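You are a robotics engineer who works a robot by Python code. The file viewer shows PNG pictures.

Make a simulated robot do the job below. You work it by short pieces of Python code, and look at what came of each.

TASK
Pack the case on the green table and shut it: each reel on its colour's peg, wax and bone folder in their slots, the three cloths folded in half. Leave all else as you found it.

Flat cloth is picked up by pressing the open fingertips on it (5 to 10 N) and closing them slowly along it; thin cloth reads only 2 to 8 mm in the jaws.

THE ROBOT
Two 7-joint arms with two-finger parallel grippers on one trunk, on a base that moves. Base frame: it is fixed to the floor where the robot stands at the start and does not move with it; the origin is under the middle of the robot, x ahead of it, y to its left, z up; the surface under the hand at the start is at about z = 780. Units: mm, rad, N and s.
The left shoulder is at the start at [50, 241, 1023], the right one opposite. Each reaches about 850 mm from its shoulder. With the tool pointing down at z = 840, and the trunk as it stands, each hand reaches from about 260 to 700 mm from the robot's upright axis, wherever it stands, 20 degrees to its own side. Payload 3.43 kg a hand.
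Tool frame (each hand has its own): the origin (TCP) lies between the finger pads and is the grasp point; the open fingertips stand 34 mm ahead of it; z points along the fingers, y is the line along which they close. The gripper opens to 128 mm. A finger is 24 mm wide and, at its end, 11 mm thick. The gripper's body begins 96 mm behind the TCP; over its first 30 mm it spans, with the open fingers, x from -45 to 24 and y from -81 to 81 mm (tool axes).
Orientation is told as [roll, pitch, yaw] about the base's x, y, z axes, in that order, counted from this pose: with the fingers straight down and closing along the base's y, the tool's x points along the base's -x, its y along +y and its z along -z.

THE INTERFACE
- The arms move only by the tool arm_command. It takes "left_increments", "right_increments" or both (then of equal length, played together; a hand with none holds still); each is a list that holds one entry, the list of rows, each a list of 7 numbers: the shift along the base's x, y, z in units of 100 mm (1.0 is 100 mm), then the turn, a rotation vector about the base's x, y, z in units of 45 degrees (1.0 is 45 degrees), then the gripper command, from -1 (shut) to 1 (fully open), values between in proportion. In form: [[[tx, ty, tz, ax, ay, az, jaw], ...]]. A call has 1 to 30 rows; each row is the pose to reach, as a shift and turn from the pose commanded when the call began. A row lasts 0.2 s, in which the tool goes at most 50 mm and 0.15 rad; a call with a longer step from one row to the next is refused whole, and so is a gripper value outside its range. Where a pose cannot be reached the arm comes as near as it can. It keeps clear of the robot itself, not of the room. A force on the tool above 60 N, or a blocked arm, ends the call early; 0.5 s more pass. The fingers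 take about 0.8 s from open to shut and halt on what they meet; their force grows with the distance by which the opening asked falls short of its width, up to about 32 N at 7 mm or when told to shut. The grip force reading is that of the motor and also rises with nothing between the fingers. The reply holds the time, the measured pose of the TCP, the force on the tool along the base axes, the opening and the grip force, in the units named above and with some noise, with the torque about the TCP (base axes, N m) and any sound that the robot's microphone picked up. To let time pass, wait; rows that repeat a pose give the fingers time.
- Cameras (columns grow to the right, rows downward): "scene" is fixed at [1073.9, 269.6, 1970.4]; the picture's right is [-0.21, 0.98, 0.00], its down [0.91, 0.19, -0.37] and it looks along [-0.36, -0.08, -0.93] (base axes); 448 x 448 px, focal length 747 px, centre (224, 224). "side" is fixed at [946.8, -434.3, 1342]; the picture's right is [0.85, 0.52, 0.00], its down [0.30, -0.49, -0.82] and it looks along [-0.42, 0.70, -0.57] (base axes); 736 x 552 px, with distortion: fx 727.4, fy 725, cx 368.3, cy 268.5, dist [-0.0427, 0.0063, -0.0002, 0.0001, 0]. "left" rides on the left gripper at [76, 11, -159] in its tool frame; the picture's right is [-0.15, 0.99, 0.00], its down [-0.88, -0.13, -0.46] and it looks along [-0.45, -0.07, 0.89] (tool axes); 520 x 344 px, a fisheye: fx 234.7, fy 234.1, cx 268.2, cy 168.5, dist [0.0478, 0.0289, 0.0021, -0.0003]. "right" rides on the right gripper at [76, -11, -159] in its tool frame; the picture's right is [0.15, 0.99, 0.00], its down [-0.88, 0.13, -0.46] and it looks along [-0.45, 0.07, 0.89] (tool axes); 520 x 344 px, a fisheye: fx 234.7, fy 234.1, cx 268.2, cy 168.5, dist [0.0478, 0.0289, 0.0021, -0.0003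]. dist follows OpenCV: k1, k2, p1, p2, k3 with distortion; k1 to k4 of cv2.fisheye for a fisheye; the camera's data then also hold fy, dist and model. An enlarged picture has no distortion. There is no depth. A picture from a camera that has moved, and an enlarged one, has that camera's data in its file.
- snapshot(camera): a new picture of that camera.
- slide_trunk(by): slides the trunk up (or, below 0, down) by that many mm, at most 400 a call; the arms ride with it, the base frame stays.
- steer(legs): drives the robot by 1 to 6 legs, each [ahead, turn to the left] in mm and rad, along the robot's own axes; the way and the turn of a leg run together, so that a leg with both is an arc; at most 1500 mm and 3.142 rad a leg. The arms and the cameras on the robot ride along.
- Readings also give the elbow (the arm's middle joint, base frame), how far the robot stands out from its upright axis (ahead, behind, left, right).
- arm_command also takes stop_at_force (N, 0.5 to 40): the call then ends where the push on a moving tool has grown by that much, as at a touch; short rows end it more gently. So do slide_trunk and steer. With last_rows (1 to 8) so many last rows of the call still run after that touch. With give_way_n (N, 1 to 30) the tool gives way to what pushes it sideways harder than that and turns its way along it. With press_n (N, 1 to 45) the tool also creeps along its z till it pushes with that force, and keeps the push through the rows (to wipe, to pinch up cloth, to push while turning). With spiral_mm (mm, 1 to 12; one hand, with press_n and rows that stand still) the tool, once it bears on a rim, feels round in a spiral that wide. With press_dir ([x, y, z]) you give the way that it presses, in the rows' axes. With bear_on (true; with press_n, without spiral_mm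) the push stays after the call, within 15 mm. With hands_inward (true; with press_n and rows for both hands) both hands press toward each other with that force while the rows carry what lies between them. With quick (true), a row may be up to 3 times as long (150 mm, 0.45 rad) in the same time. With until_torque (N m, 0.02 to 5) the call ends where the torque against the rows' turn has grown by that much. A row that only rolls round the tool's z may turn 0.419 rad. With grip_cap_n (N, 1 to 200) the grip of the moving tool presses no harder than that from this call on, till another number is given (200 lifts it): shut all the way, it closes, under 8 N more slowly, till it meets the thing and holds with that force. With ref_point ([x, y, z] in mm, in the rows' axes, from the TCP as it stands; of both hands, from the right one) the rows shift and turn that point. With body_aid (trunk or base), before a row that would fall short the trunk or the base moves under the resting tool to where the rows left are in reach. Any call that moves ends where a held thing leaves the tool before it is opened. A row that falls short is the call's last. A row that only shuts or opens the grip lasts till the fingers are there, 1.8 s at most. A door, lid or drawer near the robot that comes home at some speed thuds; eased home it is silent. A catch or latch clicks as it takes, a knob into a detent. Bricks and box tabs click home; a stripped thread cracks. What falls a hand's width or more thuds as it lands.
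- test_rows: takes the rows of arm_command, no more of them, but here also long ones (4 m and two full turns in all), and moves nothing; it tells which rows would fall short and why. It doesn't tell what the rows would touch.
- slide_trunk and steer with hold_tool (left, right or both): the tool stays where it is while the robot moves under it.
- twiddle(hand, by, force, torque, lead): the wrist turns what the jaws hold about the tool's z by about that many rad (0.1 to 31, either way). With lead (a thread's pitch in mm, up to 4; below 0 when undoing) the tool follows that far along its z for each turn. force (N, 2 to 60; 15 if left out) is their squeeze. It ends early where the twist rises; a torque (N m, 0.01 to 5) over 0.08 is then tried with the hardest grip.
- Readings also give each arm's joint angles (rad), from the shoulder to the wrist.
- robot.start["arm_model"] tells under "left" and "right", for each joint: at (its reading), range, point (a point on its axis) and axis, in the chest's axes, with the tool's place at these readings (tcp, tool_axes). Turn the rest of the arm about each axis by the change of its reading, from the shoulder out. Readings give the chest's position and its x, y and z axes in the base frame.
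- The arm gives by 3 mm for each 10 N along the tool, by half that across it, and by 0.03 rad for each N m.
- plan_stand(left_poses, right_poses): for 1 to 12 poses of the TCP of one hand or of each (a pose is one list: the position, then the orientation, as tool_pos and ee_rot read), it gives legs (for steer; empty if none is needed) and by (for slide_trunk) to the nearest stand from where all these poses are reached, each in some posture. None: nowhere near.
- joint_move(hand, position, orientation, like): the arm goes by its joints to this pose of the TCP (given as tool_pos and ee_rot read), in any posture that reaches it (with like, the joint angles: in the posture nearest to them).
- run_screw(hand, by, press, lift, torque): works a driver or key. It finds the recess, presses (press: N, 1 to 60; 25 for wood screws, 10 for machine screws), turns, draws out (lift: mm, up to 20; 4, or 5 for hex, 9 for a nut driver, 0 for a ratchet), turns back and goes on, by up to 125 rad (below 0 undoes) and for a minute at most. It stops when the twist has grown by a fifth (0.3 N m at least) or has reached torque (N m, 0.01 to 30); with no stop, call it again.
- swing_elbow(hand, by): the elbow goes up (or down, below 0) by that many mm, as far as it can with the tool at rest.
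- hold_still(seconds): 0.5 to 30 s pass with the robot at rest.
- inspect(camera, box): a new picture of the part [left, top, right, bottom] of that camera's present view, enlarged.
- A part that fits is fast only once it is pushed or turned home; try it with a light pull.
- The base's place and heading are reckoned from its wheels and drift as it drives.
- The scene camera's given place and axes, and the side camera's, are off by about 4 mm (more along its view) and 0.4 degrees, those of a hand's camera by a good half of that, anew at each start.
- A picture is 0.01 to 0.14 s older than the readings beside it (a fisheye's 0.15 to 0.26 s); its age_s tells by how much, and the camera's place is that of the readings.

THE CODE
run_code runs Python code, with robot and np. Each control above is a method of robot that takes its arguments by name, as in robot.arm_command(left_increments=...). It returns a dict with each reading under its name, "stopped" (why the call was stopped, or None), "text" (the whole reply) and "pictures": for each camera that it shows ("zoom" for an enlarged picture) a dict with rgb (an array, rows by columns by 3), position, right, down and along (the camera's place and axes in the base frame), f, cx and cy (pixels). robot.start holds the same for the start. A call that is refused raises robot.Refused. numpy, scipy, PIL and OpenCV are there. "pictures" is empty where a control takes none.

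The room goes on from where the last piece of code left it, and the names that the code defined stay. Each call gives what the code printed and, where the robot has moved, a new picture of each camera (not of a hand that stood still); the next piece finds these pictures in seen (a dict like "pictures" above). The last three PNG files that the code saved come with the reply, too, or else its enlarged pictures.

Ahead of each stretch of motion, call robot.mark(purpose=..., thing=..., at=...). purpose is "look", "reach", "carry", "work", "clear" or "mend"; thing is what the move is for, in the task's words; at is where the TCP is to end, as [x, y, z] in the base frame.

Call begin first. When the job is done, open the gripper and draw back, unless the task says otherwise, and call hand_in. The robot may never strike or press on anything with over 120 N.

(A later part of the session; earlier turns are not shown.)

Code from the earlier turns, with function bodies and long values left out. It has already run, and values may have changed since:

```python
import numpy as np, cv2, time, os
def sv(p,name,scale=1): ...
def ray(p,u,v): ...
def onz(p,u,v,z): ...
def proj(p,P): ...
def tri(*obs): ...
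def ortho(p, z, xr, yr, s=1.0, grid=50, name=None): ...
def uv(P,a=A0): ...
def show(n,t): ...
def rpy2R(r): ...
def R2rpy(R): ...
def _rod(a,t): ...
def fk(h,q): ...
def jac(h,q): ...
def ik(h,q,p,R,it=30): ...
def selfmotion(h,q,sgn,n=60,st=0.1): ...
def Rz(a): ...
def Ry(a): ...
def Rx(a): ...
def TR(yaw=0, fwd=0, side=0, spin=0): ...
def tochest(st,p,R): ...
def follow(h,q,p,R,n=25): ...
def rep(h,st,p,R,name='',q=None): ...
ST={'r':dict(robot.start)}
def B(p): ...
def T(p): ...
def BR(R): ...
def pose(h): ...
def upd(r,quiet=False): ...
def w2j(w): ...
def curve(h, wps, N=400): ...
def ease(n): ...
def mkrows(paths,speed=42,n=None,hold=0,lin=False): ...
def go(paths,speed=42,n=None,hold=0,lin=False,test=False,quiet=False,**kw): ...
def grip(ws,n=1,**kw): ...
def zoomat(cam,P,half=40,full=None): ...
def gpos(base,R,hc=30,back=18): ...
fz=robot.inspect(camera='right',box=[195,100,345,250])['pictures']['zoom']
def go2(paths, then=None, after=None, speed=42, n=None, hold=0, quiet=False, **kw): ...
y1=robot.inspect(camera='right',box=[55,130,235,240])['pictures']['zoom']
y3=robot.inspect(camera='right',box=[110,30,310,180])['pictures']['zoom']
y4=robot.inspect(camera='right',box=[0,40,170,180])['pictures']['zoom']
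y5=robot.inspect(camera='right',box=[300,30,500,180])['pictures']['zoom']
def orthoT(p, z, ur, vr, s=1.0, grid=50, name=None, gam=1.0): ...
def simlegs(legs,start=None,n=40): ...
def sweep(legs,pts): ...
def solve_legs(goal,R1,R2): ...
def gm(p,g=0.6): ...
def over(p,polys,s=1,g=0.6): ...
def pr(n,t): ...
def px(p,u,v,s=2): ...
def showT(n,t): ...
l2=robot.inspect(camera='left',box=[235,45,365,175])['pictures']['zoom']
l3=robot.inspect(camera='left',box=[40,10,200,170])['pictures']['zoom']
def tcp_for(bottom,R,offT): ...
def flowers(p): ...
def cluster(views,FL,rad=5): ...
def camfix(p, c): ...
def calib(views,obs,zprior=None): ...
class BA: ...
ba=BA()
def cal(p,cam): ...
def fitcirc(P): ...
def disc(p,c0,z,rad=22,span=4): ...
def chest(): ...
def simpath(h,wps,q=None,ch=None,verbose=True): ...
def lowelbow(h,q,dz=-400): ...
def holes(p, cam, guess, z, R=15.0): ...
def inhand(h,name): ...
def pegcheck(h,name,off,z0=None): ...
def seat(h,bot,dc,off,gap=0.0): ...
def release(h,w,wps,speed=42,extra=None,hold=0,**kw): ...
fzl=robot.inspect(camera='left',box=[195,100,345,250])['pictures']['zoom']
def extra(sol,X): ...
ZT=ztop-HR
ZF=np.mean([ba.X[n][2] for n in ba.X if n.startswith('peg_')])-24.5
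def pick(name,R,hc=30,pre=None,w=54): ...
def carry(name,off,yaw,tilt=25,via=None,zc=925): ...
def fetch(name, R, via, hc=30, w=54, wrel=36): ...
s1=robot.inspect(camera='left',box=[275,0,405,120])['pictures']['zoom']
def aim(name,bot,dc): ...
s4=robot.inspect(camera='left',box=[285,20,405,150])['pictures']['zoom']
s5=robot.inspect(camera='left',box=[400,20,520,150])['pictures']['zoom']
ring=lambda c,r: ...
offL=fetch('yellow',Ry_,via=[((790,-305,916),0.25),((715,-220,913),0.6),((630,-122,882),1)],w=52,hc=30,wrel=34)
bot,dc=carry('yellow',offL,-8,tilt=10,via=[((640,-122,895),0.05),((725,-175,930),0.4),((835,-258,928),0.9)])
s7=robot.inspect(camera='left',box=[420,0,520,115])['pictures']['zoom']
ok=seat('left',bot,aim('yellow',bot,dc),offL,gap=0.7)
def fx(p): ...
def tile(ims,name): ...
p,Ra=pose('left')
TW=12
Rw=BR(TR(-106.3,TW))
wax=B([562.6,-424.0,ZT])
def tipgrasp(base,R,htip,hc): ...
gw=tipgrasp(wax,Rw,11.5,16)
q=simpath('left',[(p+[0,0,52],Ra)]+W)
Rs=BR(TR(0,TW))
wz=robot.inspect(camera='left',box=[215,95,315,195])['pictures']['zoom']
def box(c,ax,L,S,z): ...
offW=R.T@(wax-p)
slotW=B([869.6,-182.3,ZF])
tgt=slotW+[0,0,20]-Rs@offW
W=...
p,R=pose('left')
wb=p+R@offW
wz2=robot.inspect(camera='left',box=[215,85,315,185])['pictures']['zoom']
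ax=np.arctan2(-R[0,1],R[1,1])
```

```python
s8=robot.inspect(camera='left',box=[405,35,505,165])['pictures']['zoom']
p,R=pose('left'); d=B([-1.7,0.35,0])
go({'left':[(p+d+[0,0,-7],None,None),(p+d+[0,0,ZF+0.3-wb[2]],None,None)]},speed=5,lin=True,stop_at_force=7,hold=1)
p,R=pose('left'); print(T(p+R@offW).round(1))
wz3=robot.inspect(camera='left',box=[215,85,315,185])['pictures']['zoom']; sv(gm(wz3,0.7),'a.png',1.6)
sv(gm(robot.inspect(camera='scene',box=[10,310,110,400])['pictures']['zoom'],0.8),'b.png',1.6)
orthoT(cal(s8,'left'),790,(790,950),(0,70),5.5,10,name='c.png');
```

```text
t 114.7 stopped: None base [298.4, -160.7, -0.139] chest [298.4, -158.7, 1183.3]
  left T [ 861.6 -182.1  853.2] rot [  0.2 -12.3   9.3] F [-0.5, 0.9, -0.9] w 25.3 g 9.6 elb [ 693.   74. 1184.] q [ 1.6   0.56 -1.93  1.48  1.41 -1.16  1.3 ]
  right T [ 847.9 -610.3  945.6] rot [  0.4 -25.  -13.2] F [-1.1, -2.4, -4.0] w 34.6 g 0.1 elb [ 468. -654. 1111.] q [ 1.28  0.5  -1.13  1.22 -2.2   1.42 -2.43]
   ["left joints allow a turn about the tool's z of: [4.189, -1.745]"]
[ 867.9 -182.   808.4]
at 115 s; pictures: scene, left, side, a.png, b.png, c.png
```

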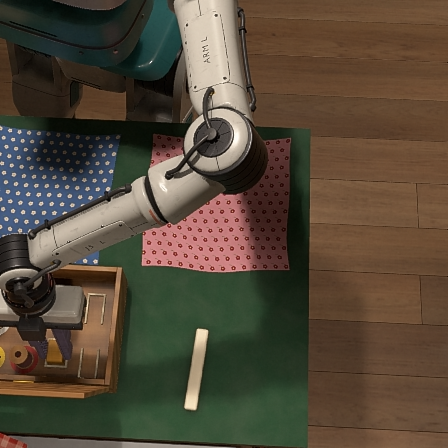

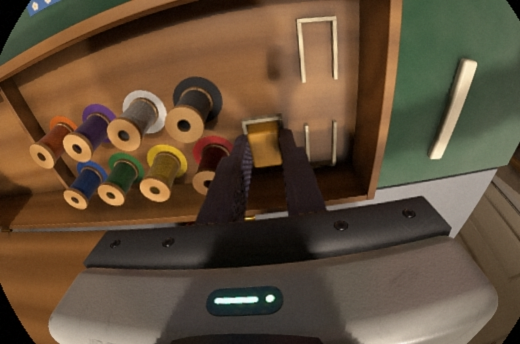

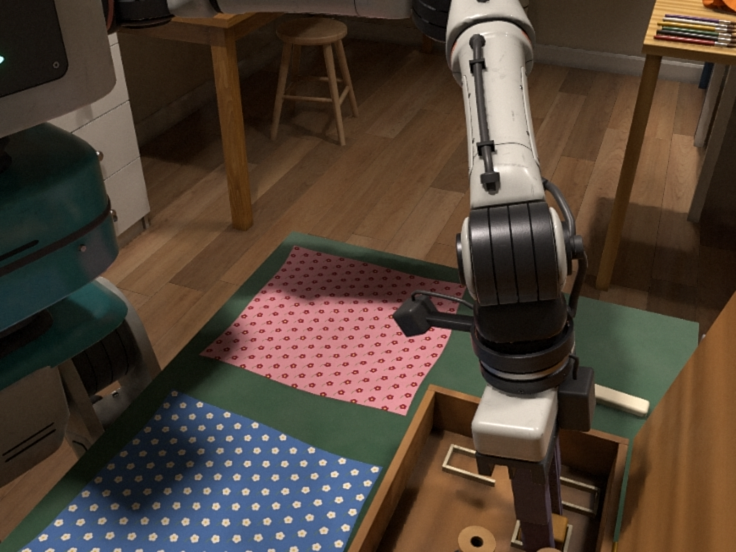

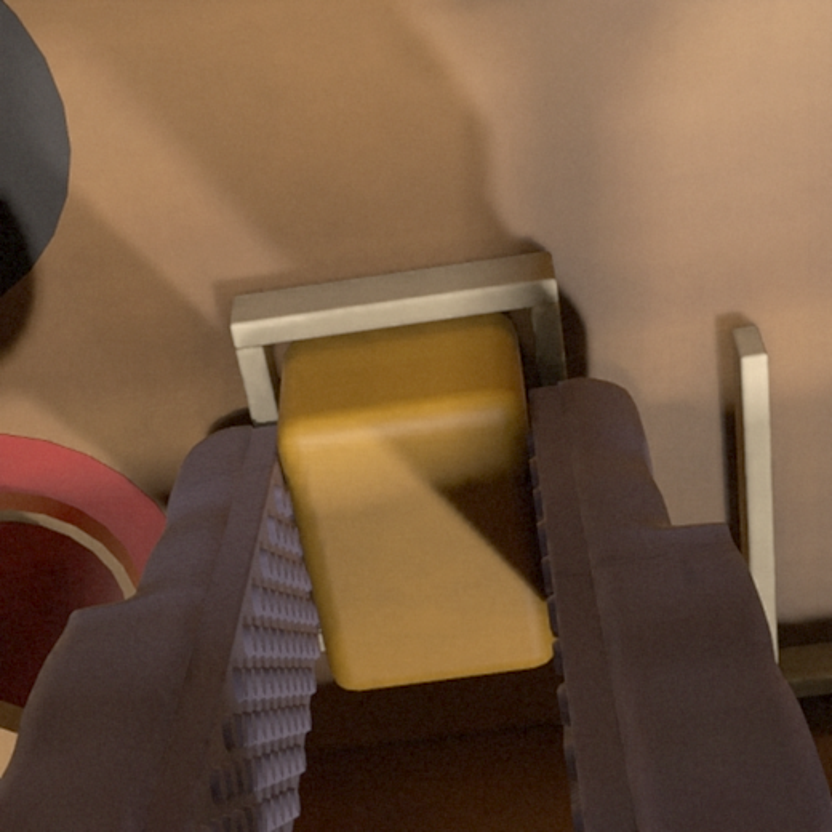

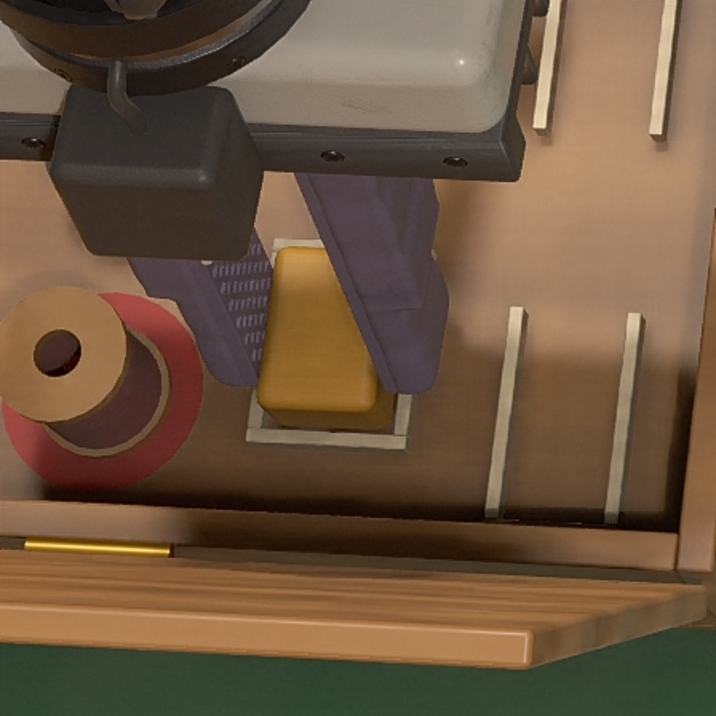

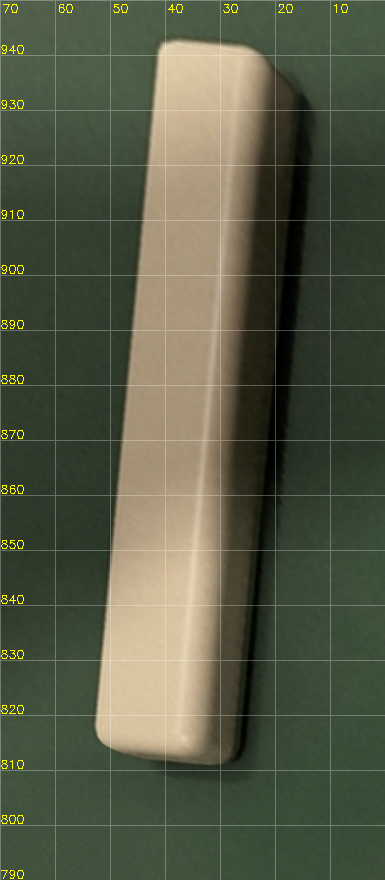

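```python
p,Ra=pose('left'); TFo=8
Rf=BR(TR(-5.1,TFo)); fol=B([877.0,37.3,ZT]); gf=tipgrasp(fol,Rf,4.2,6)
robot.mark(purpose='clear',thing='wax',at=(p+[0,0,52]).round().tolist())
release('left',34,[(p+B([-1,0,28]),Ra,None),(p+B([-3,8,52]),Ra,None)],speed=34)
wz4=robot.inspect(camera='left',box=[215,45,345,175])['pictures']['zoom']; sv(gm(wz4,0.7),'b.png',1.6)
robot.mark(purpose='reach',thing='bone folder',at=gf.round().tolist())
go2({'left':[(B([864,-95,911]),BR(TR(-2,10)),40),(B([870,15,885]),Rf,44),(gf+[0,0,24],Rf,44),(gf,Rf,40)]},then=0,speed=32,hold=1,grip_cap_n=22)
fz1=robot.inspect(camera='left',box=[170,30,360,220])['pictures']['zoom']; sv(gm(fz1,0.8),'c.png',1.6)
orthoT(cal(fz1,'left'),790,(790,950),(0,70),5.5,10,name='a.png');
```

```text
t 116.1 stopped: None base [298.4, -160.7, -0.139] chest [298.5, -158.8, 1181.8]
  left T [ 858.7 -173.9  905.7] rot [  0.2 -12.3   9.3] F [0.4, 0.0, -0.5] w 34.6 g 0.0 elb [ 688.   91. 1211.] q [ 1.7   0.61 -1.91  1.56  1.47 -1.25  1.28]
  right T [ 847.9 -610.3  945.7] rot [  0.5 -25.  -13.2] F [-0.9, -2.7, -4.3] w 34.6 g 0.0 elb [ 468. -654. 1111.] q [ 1.28  0.5  -1.13  1.22 -2.2   1.42 -2.43]
   ["left joints allow a turn about the tool's z of: [4.189, -1.745]"]
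t 119.9 stopped: None base [298.4, -160.6, -0.139] chest [298.4, -158.7, 1181.4]
  left T [873.   37.9 817.9] rot [ 0.1 -7.7  3.5] F [0.3, 0.6, 0.1] w 18.9 g 20.2 elb [ 626.  212. 1173.] q [ 1.57  1.05 -1.98  1.51  1.5  -1.05  0.69]
  right T [ 847.9 -610.2  945.6] rot [  0.5 -25.  -13.1] F [-0.3, -2.5, -3.5] w 34.6 g 0.1 elb [ 469. -654. 1110.] q [ 1.28  0.5  -1.13  1.22 -2.2   1.42 -2.43]
   ["left joints allow a turn about the tool's z of: [3.665, -2.269]"]
at 120 s; pictures: scene, left, side, b.png, c.png, a.png
```

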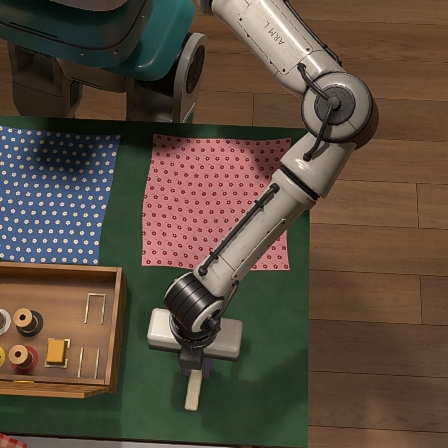

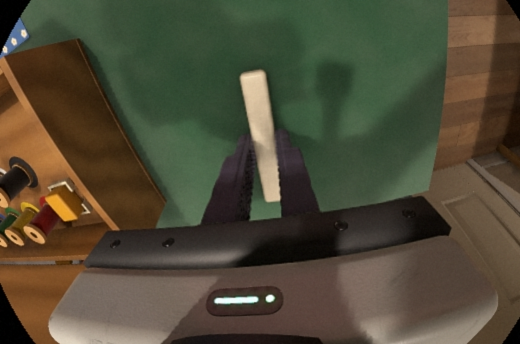

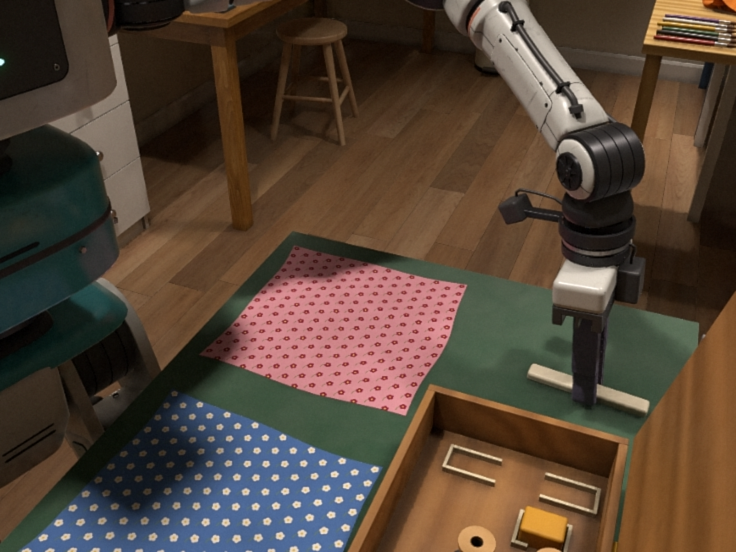

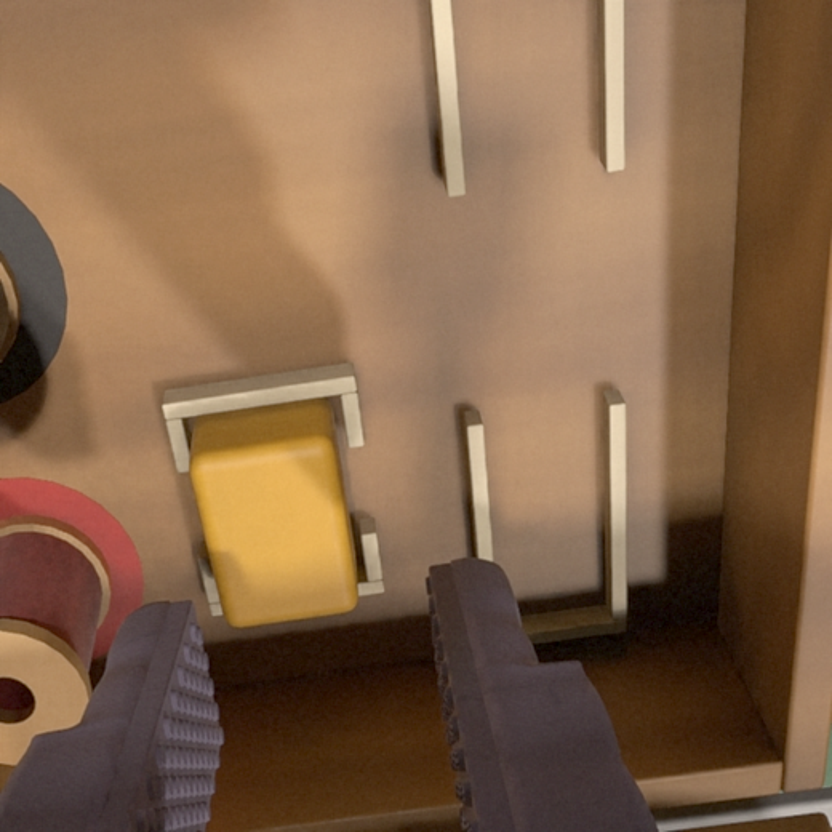

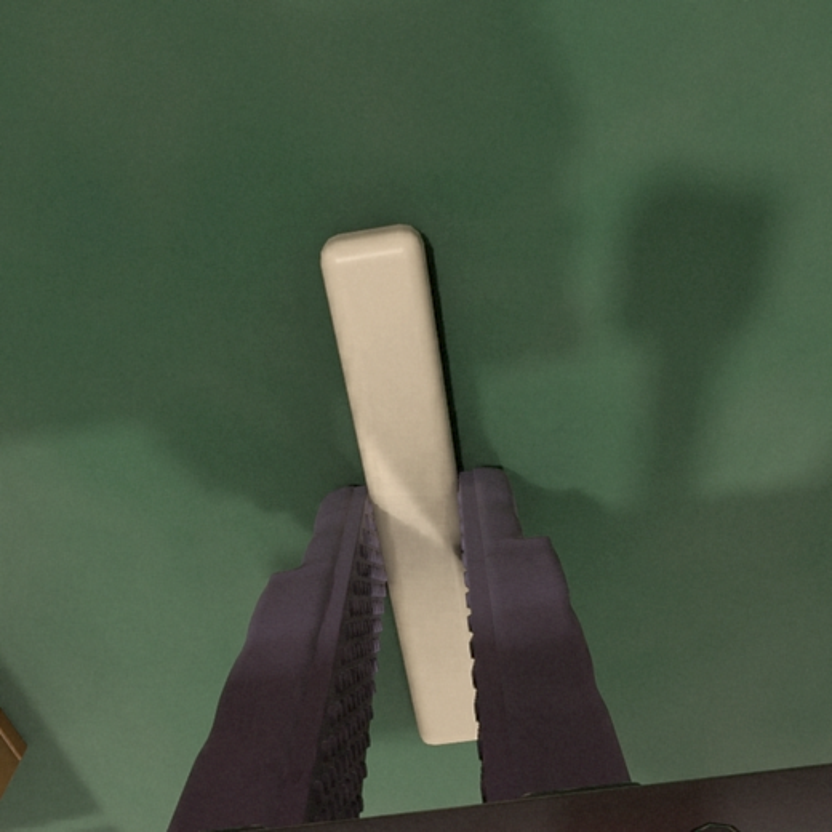

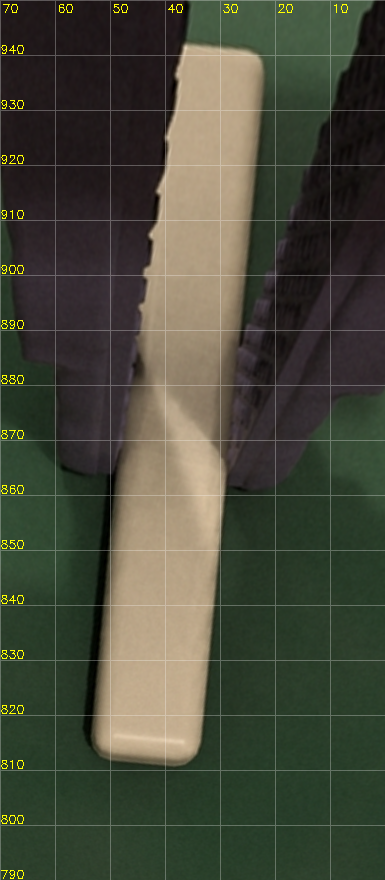

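```python
p,R=pose('left'); offF=R.T@(B([877.0,37.3,ZT])-p); offF[1]=0; print(offF)
Rs=BR(TR(0,7.7)); slotF=B([839.5,-130.9,ZF]); tgt=slotF+[0,0,20]-Rs@offF
W=[(p+B([-4,-2,30]),R,None),(B([845,5,905]),BR(TR(-4,7.7)),None),(B([832,-75,922]),BR(TR(-1,7.7)),None),(tgt+B([0,5,40]),Rs,None),(tgt,Rs,None)]
robot.mark(purpose='carry',thing='bone folder',at=(tgt-[0,0,20]).round().tolist())
go({'left':W},speed=32,hold=2)
p,R=pose('left'); fb=p+R@offF; print(T(fb).round(1),np.degrees(np.arctan2(-R[0,1],R[1,1]))-9)
fz2=robot.inspect(camera='left',box=[180,35,350,205])['pictures']['zoom']
tile([orthoT(cal(fz2,'left'),z,(755,925),(-165,-95),5.5,10,gam=0.8) for z in(fb[2]+9,ZF+7)],'a.png')
sv(gm(robot.inspect(camera='side',box=[420,400,640,552])['pictures']['zoom'],0.8),'b.png',1.3)
```

```text
[ 1.04482983  0.         38.15557788]
t 122.8 stopped: None base [298.4, -160.7, -0.139] chest [298.4, -158.8, 1182.1]
  left T [ 835.3 -131.3  865.7] rot [-0.5 -7.8  9. ] F [0.0, 1.1, 0.4] w 18.9 g 20.1 elb [ 676.  128. 1189.] q [ 1.63  0.74 -1.92  1.64  1.46 -1.21  1.23]
  right T [ 847.9 -610.3  945.6] rot [  0.5 -25.  -13.2] F [-0.3, -2.8, -2.4] w 34.6 g 0.0 elb [ 468. -654. 1111.] q [ 1.28  0.5  -1.13  1.22 -2.2   1.42 -2.43]
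   ["left joints allow a turn about the tool's z of: [4.189, -1.745]"]
[ 839.5 -131.6  827.8] -0.07447851593160415
at 123 s; pictures: scene, left, side, a.png, b.png
```

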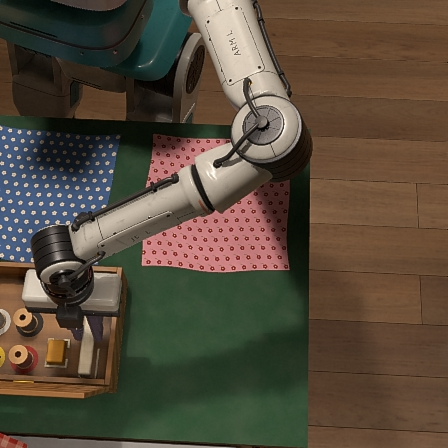

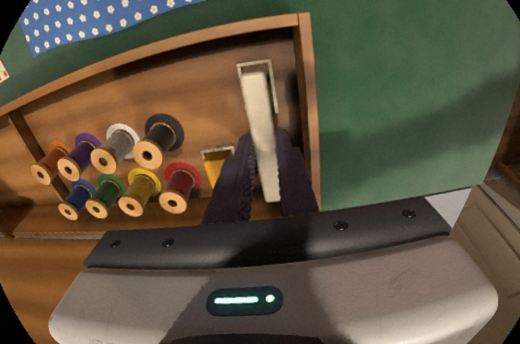

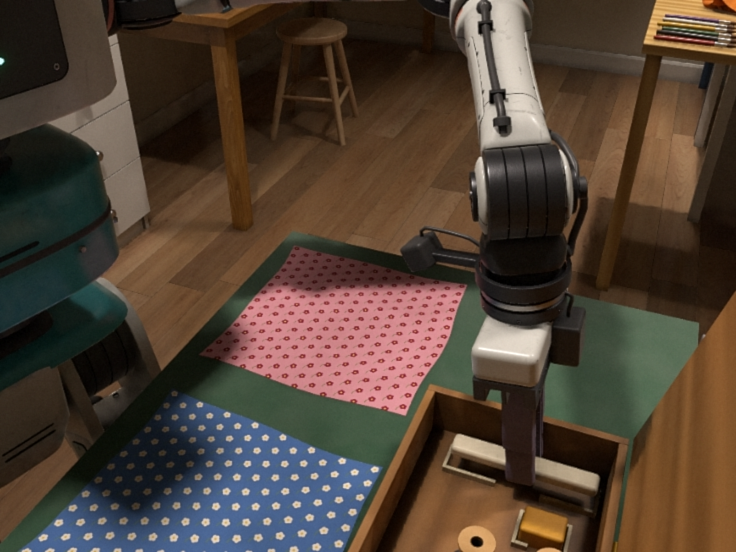

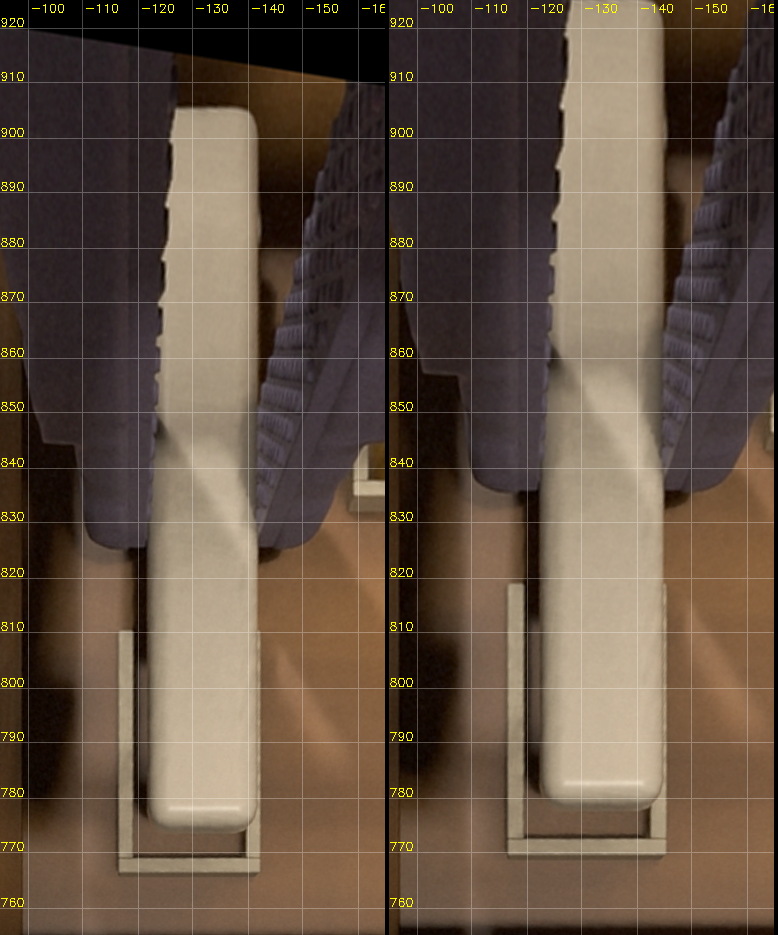

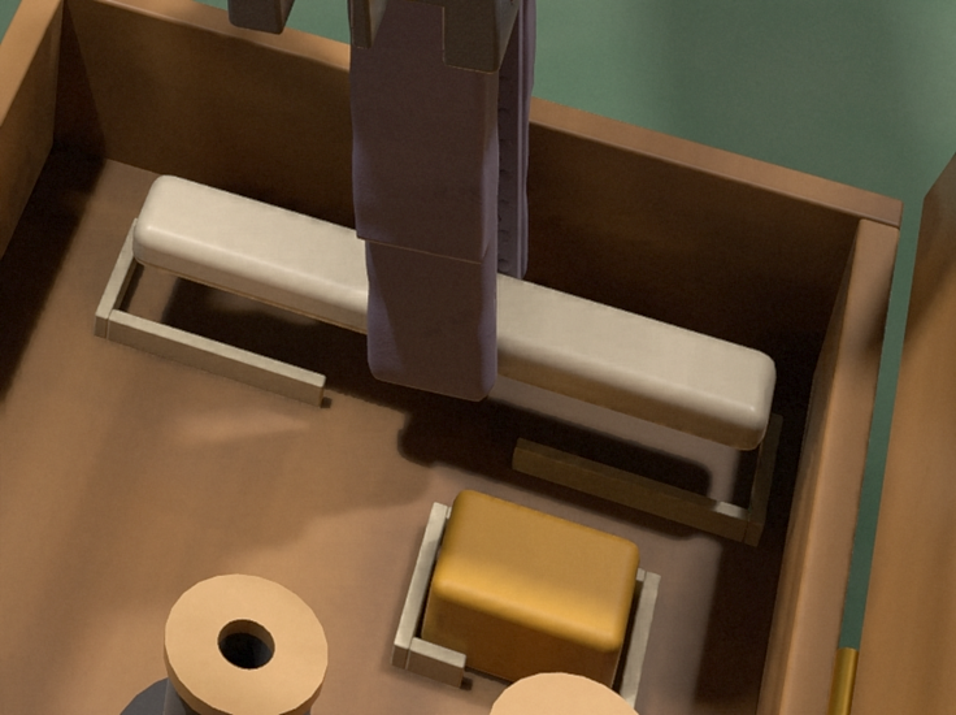

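```python
p,R=pose('left'); d=B([-0.8,0.8,0])
go({'left':[(p+d+[0,0,-7],None,None),(p+d+[0,0,ZF+0.3-fb[2]],None,None)]},speed=5,lin=True,stop_at_force=7,hold=1)
p,R=pose('left'); print(T(p+R@offF).round(1))
sv(gm(robot.inspect(camera='side',box=[420,400,640,552])['pictures']['zoom'],0.8),'b.png',1.3)
sv(gm(robot.inspect(camera='left',box=[180,35,350,205])['pictures']['zoom'],0.8),'a.png',1.6)
```

```text
t 124.1 stopped: None base [298.4, -160.7, -0.139] chest [298.4, -158.7, 1183.3]
  left T [ 834.8 -129.8  846.4] rot [-0.5 -7.8  9. ] F [-0.3, 1.1, 0.7] w 18.9 g 19.4 elb [ 678.  125. 1184.] q [ 1.6   0.73 -1.94  1.62  1.44 -1.16  1.23]
  right T [ 847.8 -610.2  945.6] rot [  0.4 -25.  -13.2] F [-0.1, -2.7, -2.5] w 34.6 g 0.0 elb [ 468. -654. 1111.] q [ 1.28  0.5  -1.13  1.22 -2.2   1.42 -2.43]
   ["left joints allow a turn about the tool's z of: [4.189, -1.745]"]
[ 838.9 -130.1  808.5]
at 124 s; pictures: scene, left, side, b.png, a.png
```

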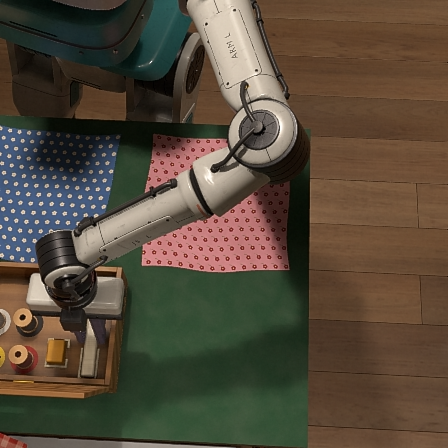

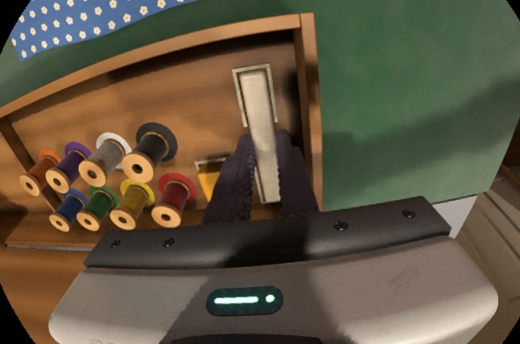

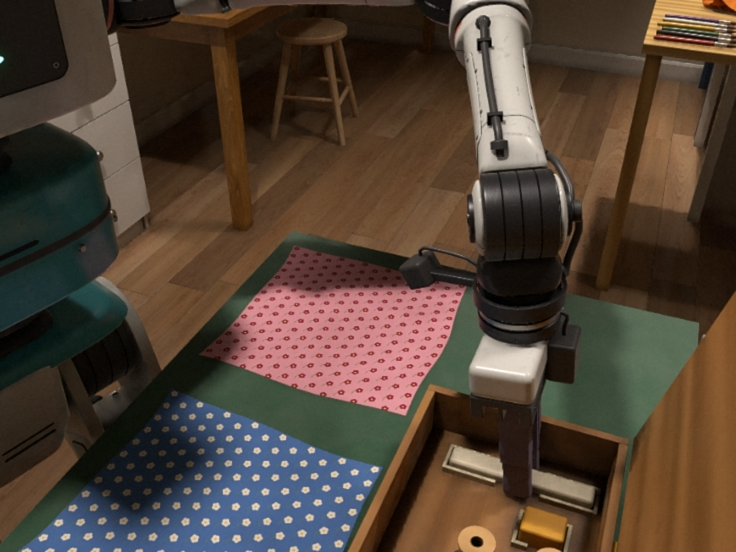

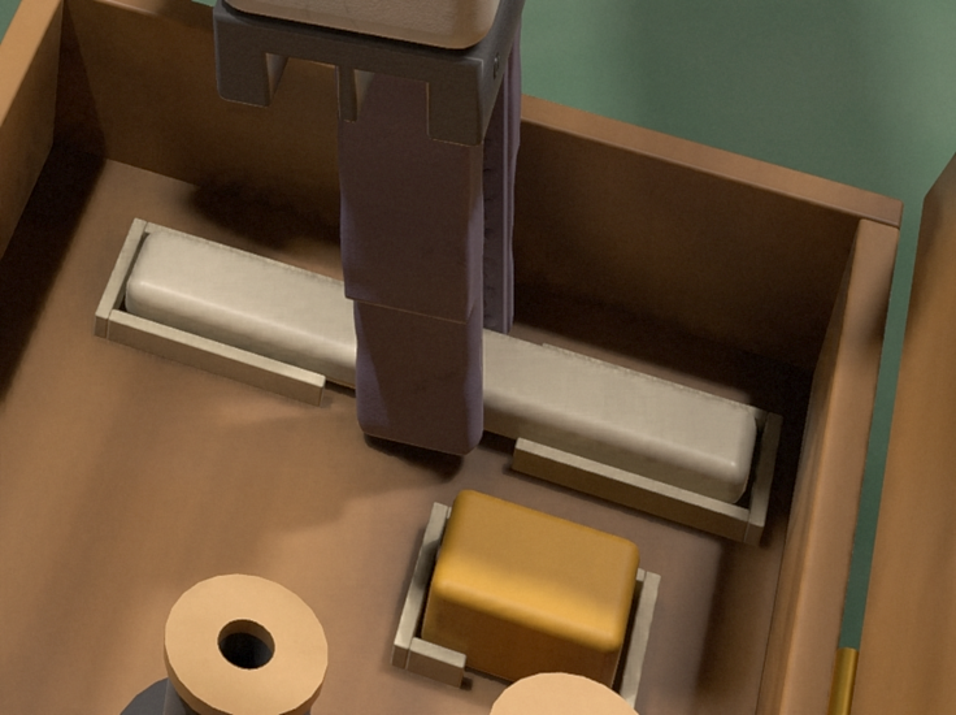

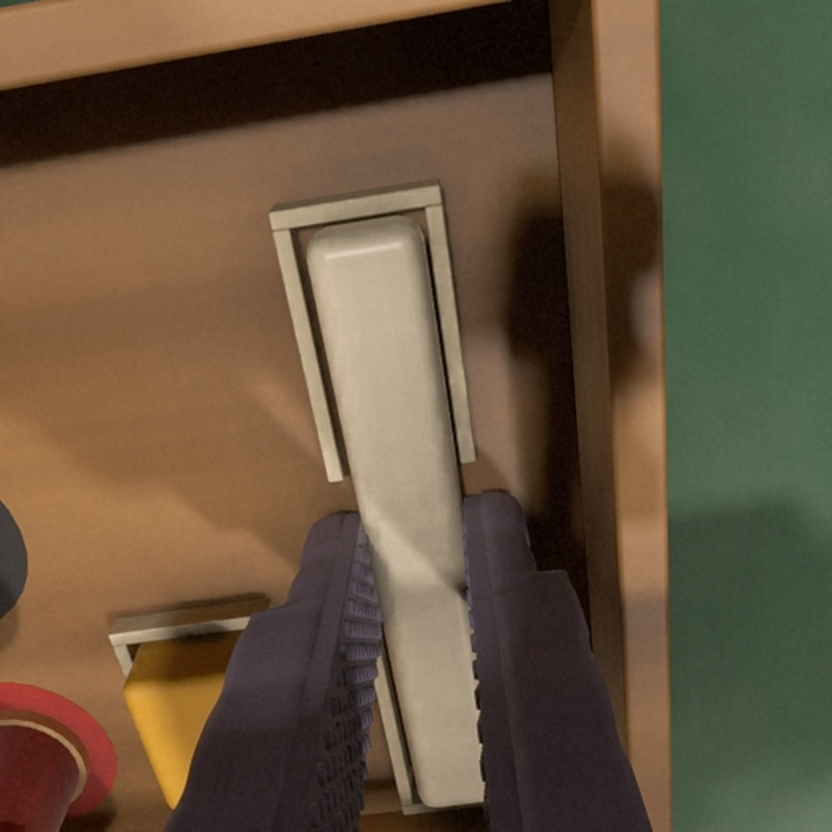

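```python
ZC=781.0
a1=orthoT(fx(y3),ZC,(430,730),(-410,-110),2.4,25); a2=orthoT(fx(l3),ZC,(430,730),(-410,-110),2.4,25)
tile([a1,a2],'a.png')
tile([orthoT(fx(y5),ZC,(430,730),(-90,210),2.4,25),orthoT(fx(y4),ZC,(430,730),(-730,-430),2.4,25)],'b.png')
rzc=robot.inspect(camera='right',box=[100,0,470,190])['pictures']['zoom']
tile([orthoT(cal(rzc,'right'),z,(720,940),(-750,-410),2.2,20,gam=0.7) for z in(786,855)],'c.png')
ba.report('case'); ba.report('lid'); ba.report('div'); print(T(ST['r']['chest position']))
```

```text
case_LB [918.  -93.9 858.9] [0.3 1.2]
   case_LF [736.6 -88.4 855.2] [0.1 0.1]
   case_RF [ 747.5 -739.6  849. ] [0.3 1.3]
   case_floorRB [ 909.  -715.2  789.4] [0.7 3.3 6.4]
   lid_RT [ 961.9 -723.5 1037.5] [0.4 0.9]
   div_B [ 913.4 -426.3  826.1] [0.2 0.  0.2 0.1]
[ 269.90005123 -203.42618402 1183.3       ]
at 124 s; pictures: a.png, b.png, c.png
```

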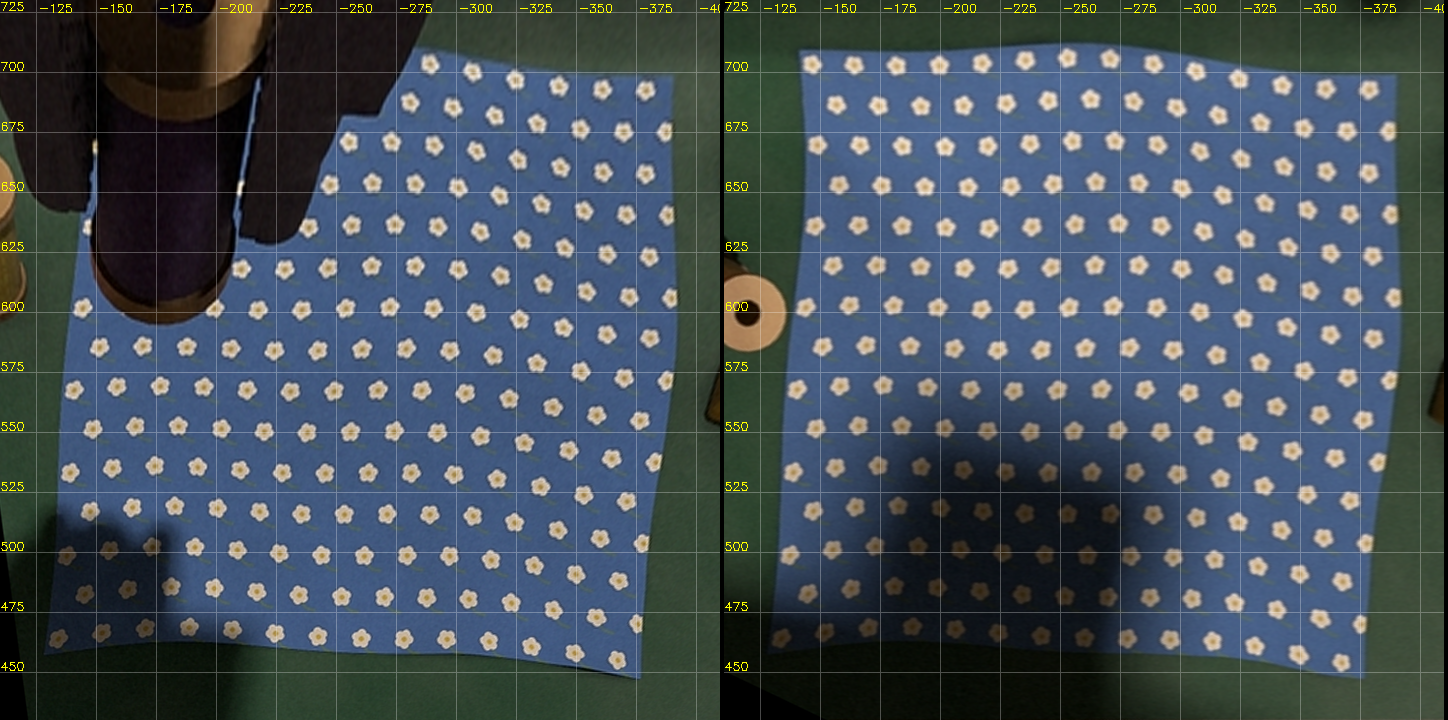

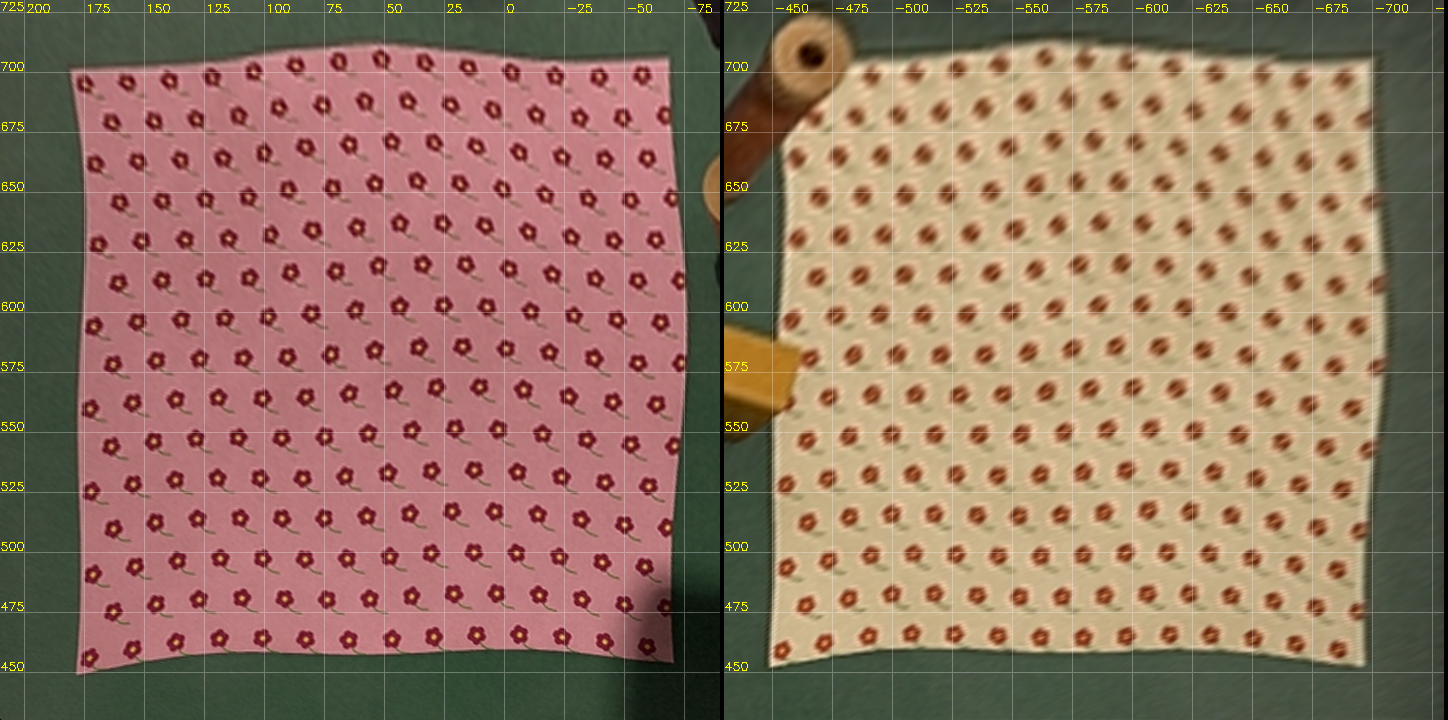

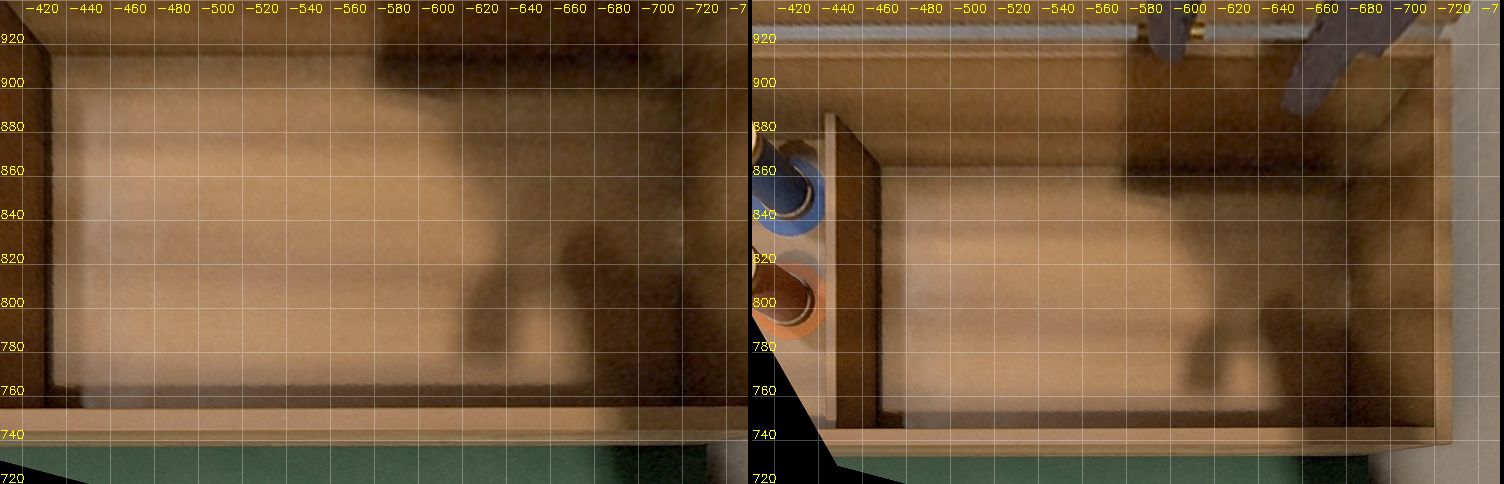

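```python
def PP(tip,lean,pitch=0,yaw=-90):
    R=BR(Rz(yaw+90)@Ry(-pitch)@TR(-90,lean)); return B(tip)-R[:,2]*34,R
LL,LR=20,10
qL=np.array(ST['r']['left_joint angles']); qR=np.array(ST['r']['right_joint angles'])
p,R=pose('left')
print('approach')
WL=[(p+[0,0,60],R),(B([720,-150,915]),BR(TR(-45,12))),PP([586,-181,825],LL,0,-93),PP([586,-181,785],LL,0,-93)]
WR=[(B([780,-470,935]),BR(TR(-45,20))),(B([680,-370,915]),BR(TR(-75,12))),PP([577,-345,825],LR,0,-93),PP([577,-345,783],LR,0,-93)]
qL=simpath('left',WL,qL); qR=simpath('right',WR,qR)
print('carry')
def both(c,z,pitch,half=80): return PP([c[0],c[1]+half,z+2],LL,pitch),PP([c[0],c[1]-half,z],LR,pitch)
seq=[both((600,-263),900,5),both((700,-330),975,20),both((830,-540),975,33),both((895,-575),930,35),both((895,-575),885,35),both((835,-575),850,25),both((795,-575),800,14),both((795,-575),900,14)]
simpath('left',[s[0] for s in seq],qL); simpath('right',[s[1] for s in seq],qR)
print('with low elbow from 2nd'); q=simpath('right',[s[1] for s in seq[:2]],qR,verbose=False); q=lowelbow('right',q,-100); simpath('right',[s[1] for s in seq[1:]],q);
```

```text
approach
   left [ 835. -130.  906.] q [ 1.71  0.76 -1.9   1.67  1.52 -1.27  1.21] elbow [ 673.  134. 1210.] minv 126 err 0.0
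   left [ 720. -150.  915.] q [ 1.76  0.91 -1.92  2.15  1.41 -1.19  0.78] elbow [ 651.  175. 1214.] minv 139 err 0.0
   left [ 587. -169.  857.] q [ 1.59  0.96 -2.07  2.43  1.12 -0.92  0.24] elbow [ 643.  190. 1178.] minv 179 err 0.0
   left [ 587. -169.  817.] q [ 1.49  0.93 -2.11  2.36  0.98 -0.86  0.27] elbow [ 647.  182. 1156.] minv 182 err 0.0
   right [ 780. -470.  935.] q [ 1.23  0.3  -1.17  1.48 -2.29  1.8  -1.67] elbow [ 500. -603. 1089.] minv -653 err 0.0
   right [ 680. -370.  915.] q [ 1.16  0.18 -1.22  1.66 -2.12  2.01 -0.83] elbow [ 510. -567. 1067.] minv -600 err 0.2
   right [ 577. -339.  858.] q [ 1.    0.23 -1.34  1.95 -2.12  2.01 -0.25] elbow [ 481. -573. 1021.] minv -574 err 0.0
   right [ 577. -339.  816.] q [ 0.95  0.24 -1.41  1.89 -2.2   1.91 -0.28] elbow [ 470. -575. 1007.] minv -575 err 0.0
carry
   left [ 597. -171.  934.] q [ 1.79  1.   -1.94  2.51  1.29 -1.06  0.32] elbow [ 635.  198. 1216.] minv 184 err 13.7
   left [ 689. -238. 1007.] q [ 1.93  0.75 -1.82  2.31  1.32 -1.15  0.3 ] elbow [ 663.  135. 1262.] minv 135 err 0.0
   left [ 813. -448. 1004.] q [ 1.79  0.08 -1.83  1.43  1.19 -1.07  0.15] elbow [ 681.  -72. 1246.] minv -72 err 0.0
   left [ 877. -483.  958.] q [ 1.65 -0.08 -1.87  1.02  1.19 -0.92 -0.05] elbow [ 669. -119. 1200.] minv -119 err 0.0
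   left [ 877. -483.  913.] q [ 1.57 -0.1  -1.91  0.98  1.13 -0.86 -0.01] elbow [ 667. -125. 1176.] minv -125 err 0.0
   left [ 821. -483.  881.] q [ 1.53 -0.08 -1.88  1.07  1.23 -0.91  0.  ] elbow [ 669. -119. 1164.] minv -125 err 0.0
   left [ 787. -483.  833.] q [ 1.42 -0.09 -1.83  0.98  1.37 -0.9  -0.12] elbow [ 663. -123. 1132.] minv -123 err 0.0
   left [ 787. -483.  933.] q [ 1.59 -0.05 -1.74  1.1   1.46 -1.06 -0.11] elbow [ 674. -111. 1187.] minv -121 err 0.0
   right [ 597. -337.  933.] q [ 1.24  0.21 -1.33  2.   -1.93  2.01 -0.19] elbow [ 512. -579. 1087.] minv -579 err 0.0
   right [ 689. -404. 1006.] q [ 1.38  0.38 -1.24  1.96 -2.05  1.91 -0.43] elbow [ 497. -627. 1135.] minv -627 err 0.0
   right [ 812. -614. 1003.] q [ 1.33  0.72 -1.18  1.59 -2.19  1.39 -1.01] elbow [ 421. -701. 1133.] minv -701 err 0.0
   right [ 876. -649.  957.] q [ 1.3   0.59 -1.21  1.23 -2.22  1.17 -1.18] elbow [ 451. -674. 1118.] minv -700 err 0.0
   right [ 876. -649.  912.] q [ 1.23  0.57 -1.23  1.2  -2.26  1.08 -1.16] elbow [ 448. -670. 1099.] minv -674 err 0.0
   right [ 821. -649.  880.] q [ 1.2   0.64 -1.26  1.3  -2.19  1.23 -1.16] elbow [ 431. -683. 1096.] minv -683 err 0.0
   right [ 787. -649.  832.] q [ 1.18  0.6  -1.3   1.21 -2.13  1.32 -1.23] elbow [ 438. -673. 1086.] minv -682 err 0.0
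   right [ 787. -649.  932.] q [ 1.33  0.63 -1.24  1.3  -2.05  1.52 -1.23] elbow [ 441. -684. 1127.] minv -684 err 0.0
with low elbow from 2nd
   right [ 689. -404. 1006.] q [ 1.29  0.34 -1.13  1.96 -2.13  2.   -0.49] elbow [ 497. -617. 1108.] minv -617 err 0.0
   right [ 812. -614. 1003.] q [ 1.25  0.69 -1.05  1.59 -2.25  1.45 -1.06] elbow [ 424. -694. 1113.] minv -694 err 0.0
   right [ 876. -649.  957.] q [ 1.23  0.56 -1.08  1.23 -2.29  1.22 -1.22] elbow [ 451. -668. 1102.] minv -693 err 0.0
   right [ 876. -649.  912.] q [ 1.16  0.55 -1.1   1.2  -2.33  1.13 -1.2 ] elbow [ 448. -664. 1083.] minv -668 err 0.0
   right [ 821. -649.  880.] q [ 1.13  0.62 -1.13  1.3  -2.27  1.28 -1.21] elbow [ 430. -677. 1079.] minv -677 err 0.0
   right [ 787. -649.  832.] q [ 1.11  0.58 -1.17  1.21 -2.21  1.37 -1.26] elbow [ 436. -667. 1070.] minv -676 err 0.0
   right [ 787. -649.  932.] q [ 1.26  0.61 -1.12  1.3  -2.13  1.57 -1.27] elbow [ 442. -679. 1110.] minv -679 err 0.0
at 124 s; pictures: none, as the robot has not moved
```

```python
def both(c,z,pl,pr_,half=80,yaw=-90):
    a=np.radians(yaw+90); e=np.array([-np.sin(a),np.cos(a)])*half
    return PP([c[0]+e[0],c[1]+e[1],z+2],LL,pl,yaw),PP([c[0]-e[0],c[1]-e[1],z],LR,pr_,yaw)
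seq=[both((586,-275),840,0,0),both((605,-305),905,2,0),both((680,-370),965,12,3),both((790,-470),978,25,6),both((865,-550),972,32,16),both((895,-575),930,35,23),both((895,-575),885,35,24),both((835,-575),850,25,12),both((795,-575),800,14,4),both((795,-575),900,14,4)]
simpath('left',[s[0] for s in seq],qL); simpath('right',[s[1] for s in seq],qR);
go({'left':[(a,b,56) for a,b in WL[:3]],'right':[(a,b,56) for a,b in WR[:3]]},test=True)
```

```text
left [ 586. -183.  874.] q [ 1.61  0.92 -2.01  2.45  1.14 -0.96  0.35] elbow [ 652.  177. 1184.] minv 177 err 0.0
   left [ 604. -213.  939.] q [ 1.77  0.83 -1.88  2.41  1.39 -1.04  0.34] elbow [ 662.  154. 1222.] minv 154 err 0.0
   left [ 673. -278.  998.] q [ 1.88  0.62 -1.78  2.17  1.46 -1.12  0.29] elbow [ 678.   95. 1260.] minv 95 err 0.0
   left [ 776. -378. 1009.] q [ 1.85  0.31 -1.81  1.72  1.31 -1.09  0.18] elbow [ 6.890e+02 -1.000e+00  1.262e+03] minv -1 err 0.0
   left [ 848. -458. 1001.] q [ 1.76  0.03 -1.84  1.25  1.27 -1.01  0.  ] elbow [ 678.  -86. 1238.] minv -86 err 0.0
   left [ 877. -483.  958.] q [ 1.66 -0.08 -1.89  1.02  1.21 -0.91 -0.05] elbow [ 669. -120. 1203.] minv -120 err 0.0
   left [ 877. -483.  913.] q [ 1.58 -0.1  -1.93  0.98  1.15 -0.85 -0.01] elbow [ 666. -126. 1178.] minv -126 err 0.0
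   left [ 821. -483.  881.] q [ 1.54 -0.08 -1.9   1.07  1.24 -0.9   0.01] elbow [ 669. -120. 1167.] minv -125 err 0.0
   left [ 787. -483.  833.] q [ 1.43 -0.1  -1.85  0.98  1.39 -0.89 -0.12] elbow [ 664. -123. 1135.] minv -123 err 0.0
   left [ 787. -483.  933.] q [ 1.61 -0.05 -1.75  1.1   1.48 -1.05 -0.11] elbow [ 673. -111. 1190.] minv -122 err 0.0
   right [ 586. -349.  873.] q [ 1.04  0.25 -1.32  1.95 -2.07  2.01 -0.31] elbow [ 485. -582. 1034.] minv -582 err 0.0
   right [ 605. -379.  938.] q [ 1.25  0.32 -1.29  1.95 -1.85  2.01 -0.33] elbow [ 498. -609. 1095.] minv -609 err 0.0
   right [ 678. -444.  998.] q [ 1.4   0.4  -1.21  1.74 -1.84  2.   -0.63] elbow [ 494. -632. 1140.] minv -632 err 0.0
   right [ 787. -544. 1011.] q [ 1.49  0.38 -1.23  1.23 -1.96  1.83 -1.1 ] elbow [ 500. -629. 1167.] minv -637 err 0.0
   right [ 856. -624. 1004.] q [ 1.5   0.38 -1.23  0.93 -2.05  1.55 -1.35] elbow [ 500. -628. 1169.] minv -632 err 0.0
   right [ 882. -649.  961.] q [ 1.41  0.41 -1.23  0.9  -2.1   1.33 -1.37] elbow [ 493. -634. 1144.] minv -634 err 0.0
   right [ 881. -649.  916.] q [ 1.33  0.42 -1.24  0.91 -2.13  1.23 -1.34] elbow [ 487. -635. 1121.] minv -635 err 0.0
   right [ 828. -649.  883.] q [ 1.31  0.44 -1.28  0.95 -2.08  1.4  -1.36] elbow [ 481. -641. 1114.] minv -641 err 0.0
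   right [ 793. -649.  833.] q [ 1.25  0.43 -1.31  0.91 -2.06  1.45 -1.39] elbow [ 479. -636. 1096.] minv -641 err 0.0
   right [ 793. -649.  933.] q [ 1.4   0.47 -1.27  1.01 -2.01  1.64 -1.38] elbow [ 480. -650. 1140.] minv -650 err 0.0
17 rows: every row is in reach
at 124 s; pictures: scene, side
```

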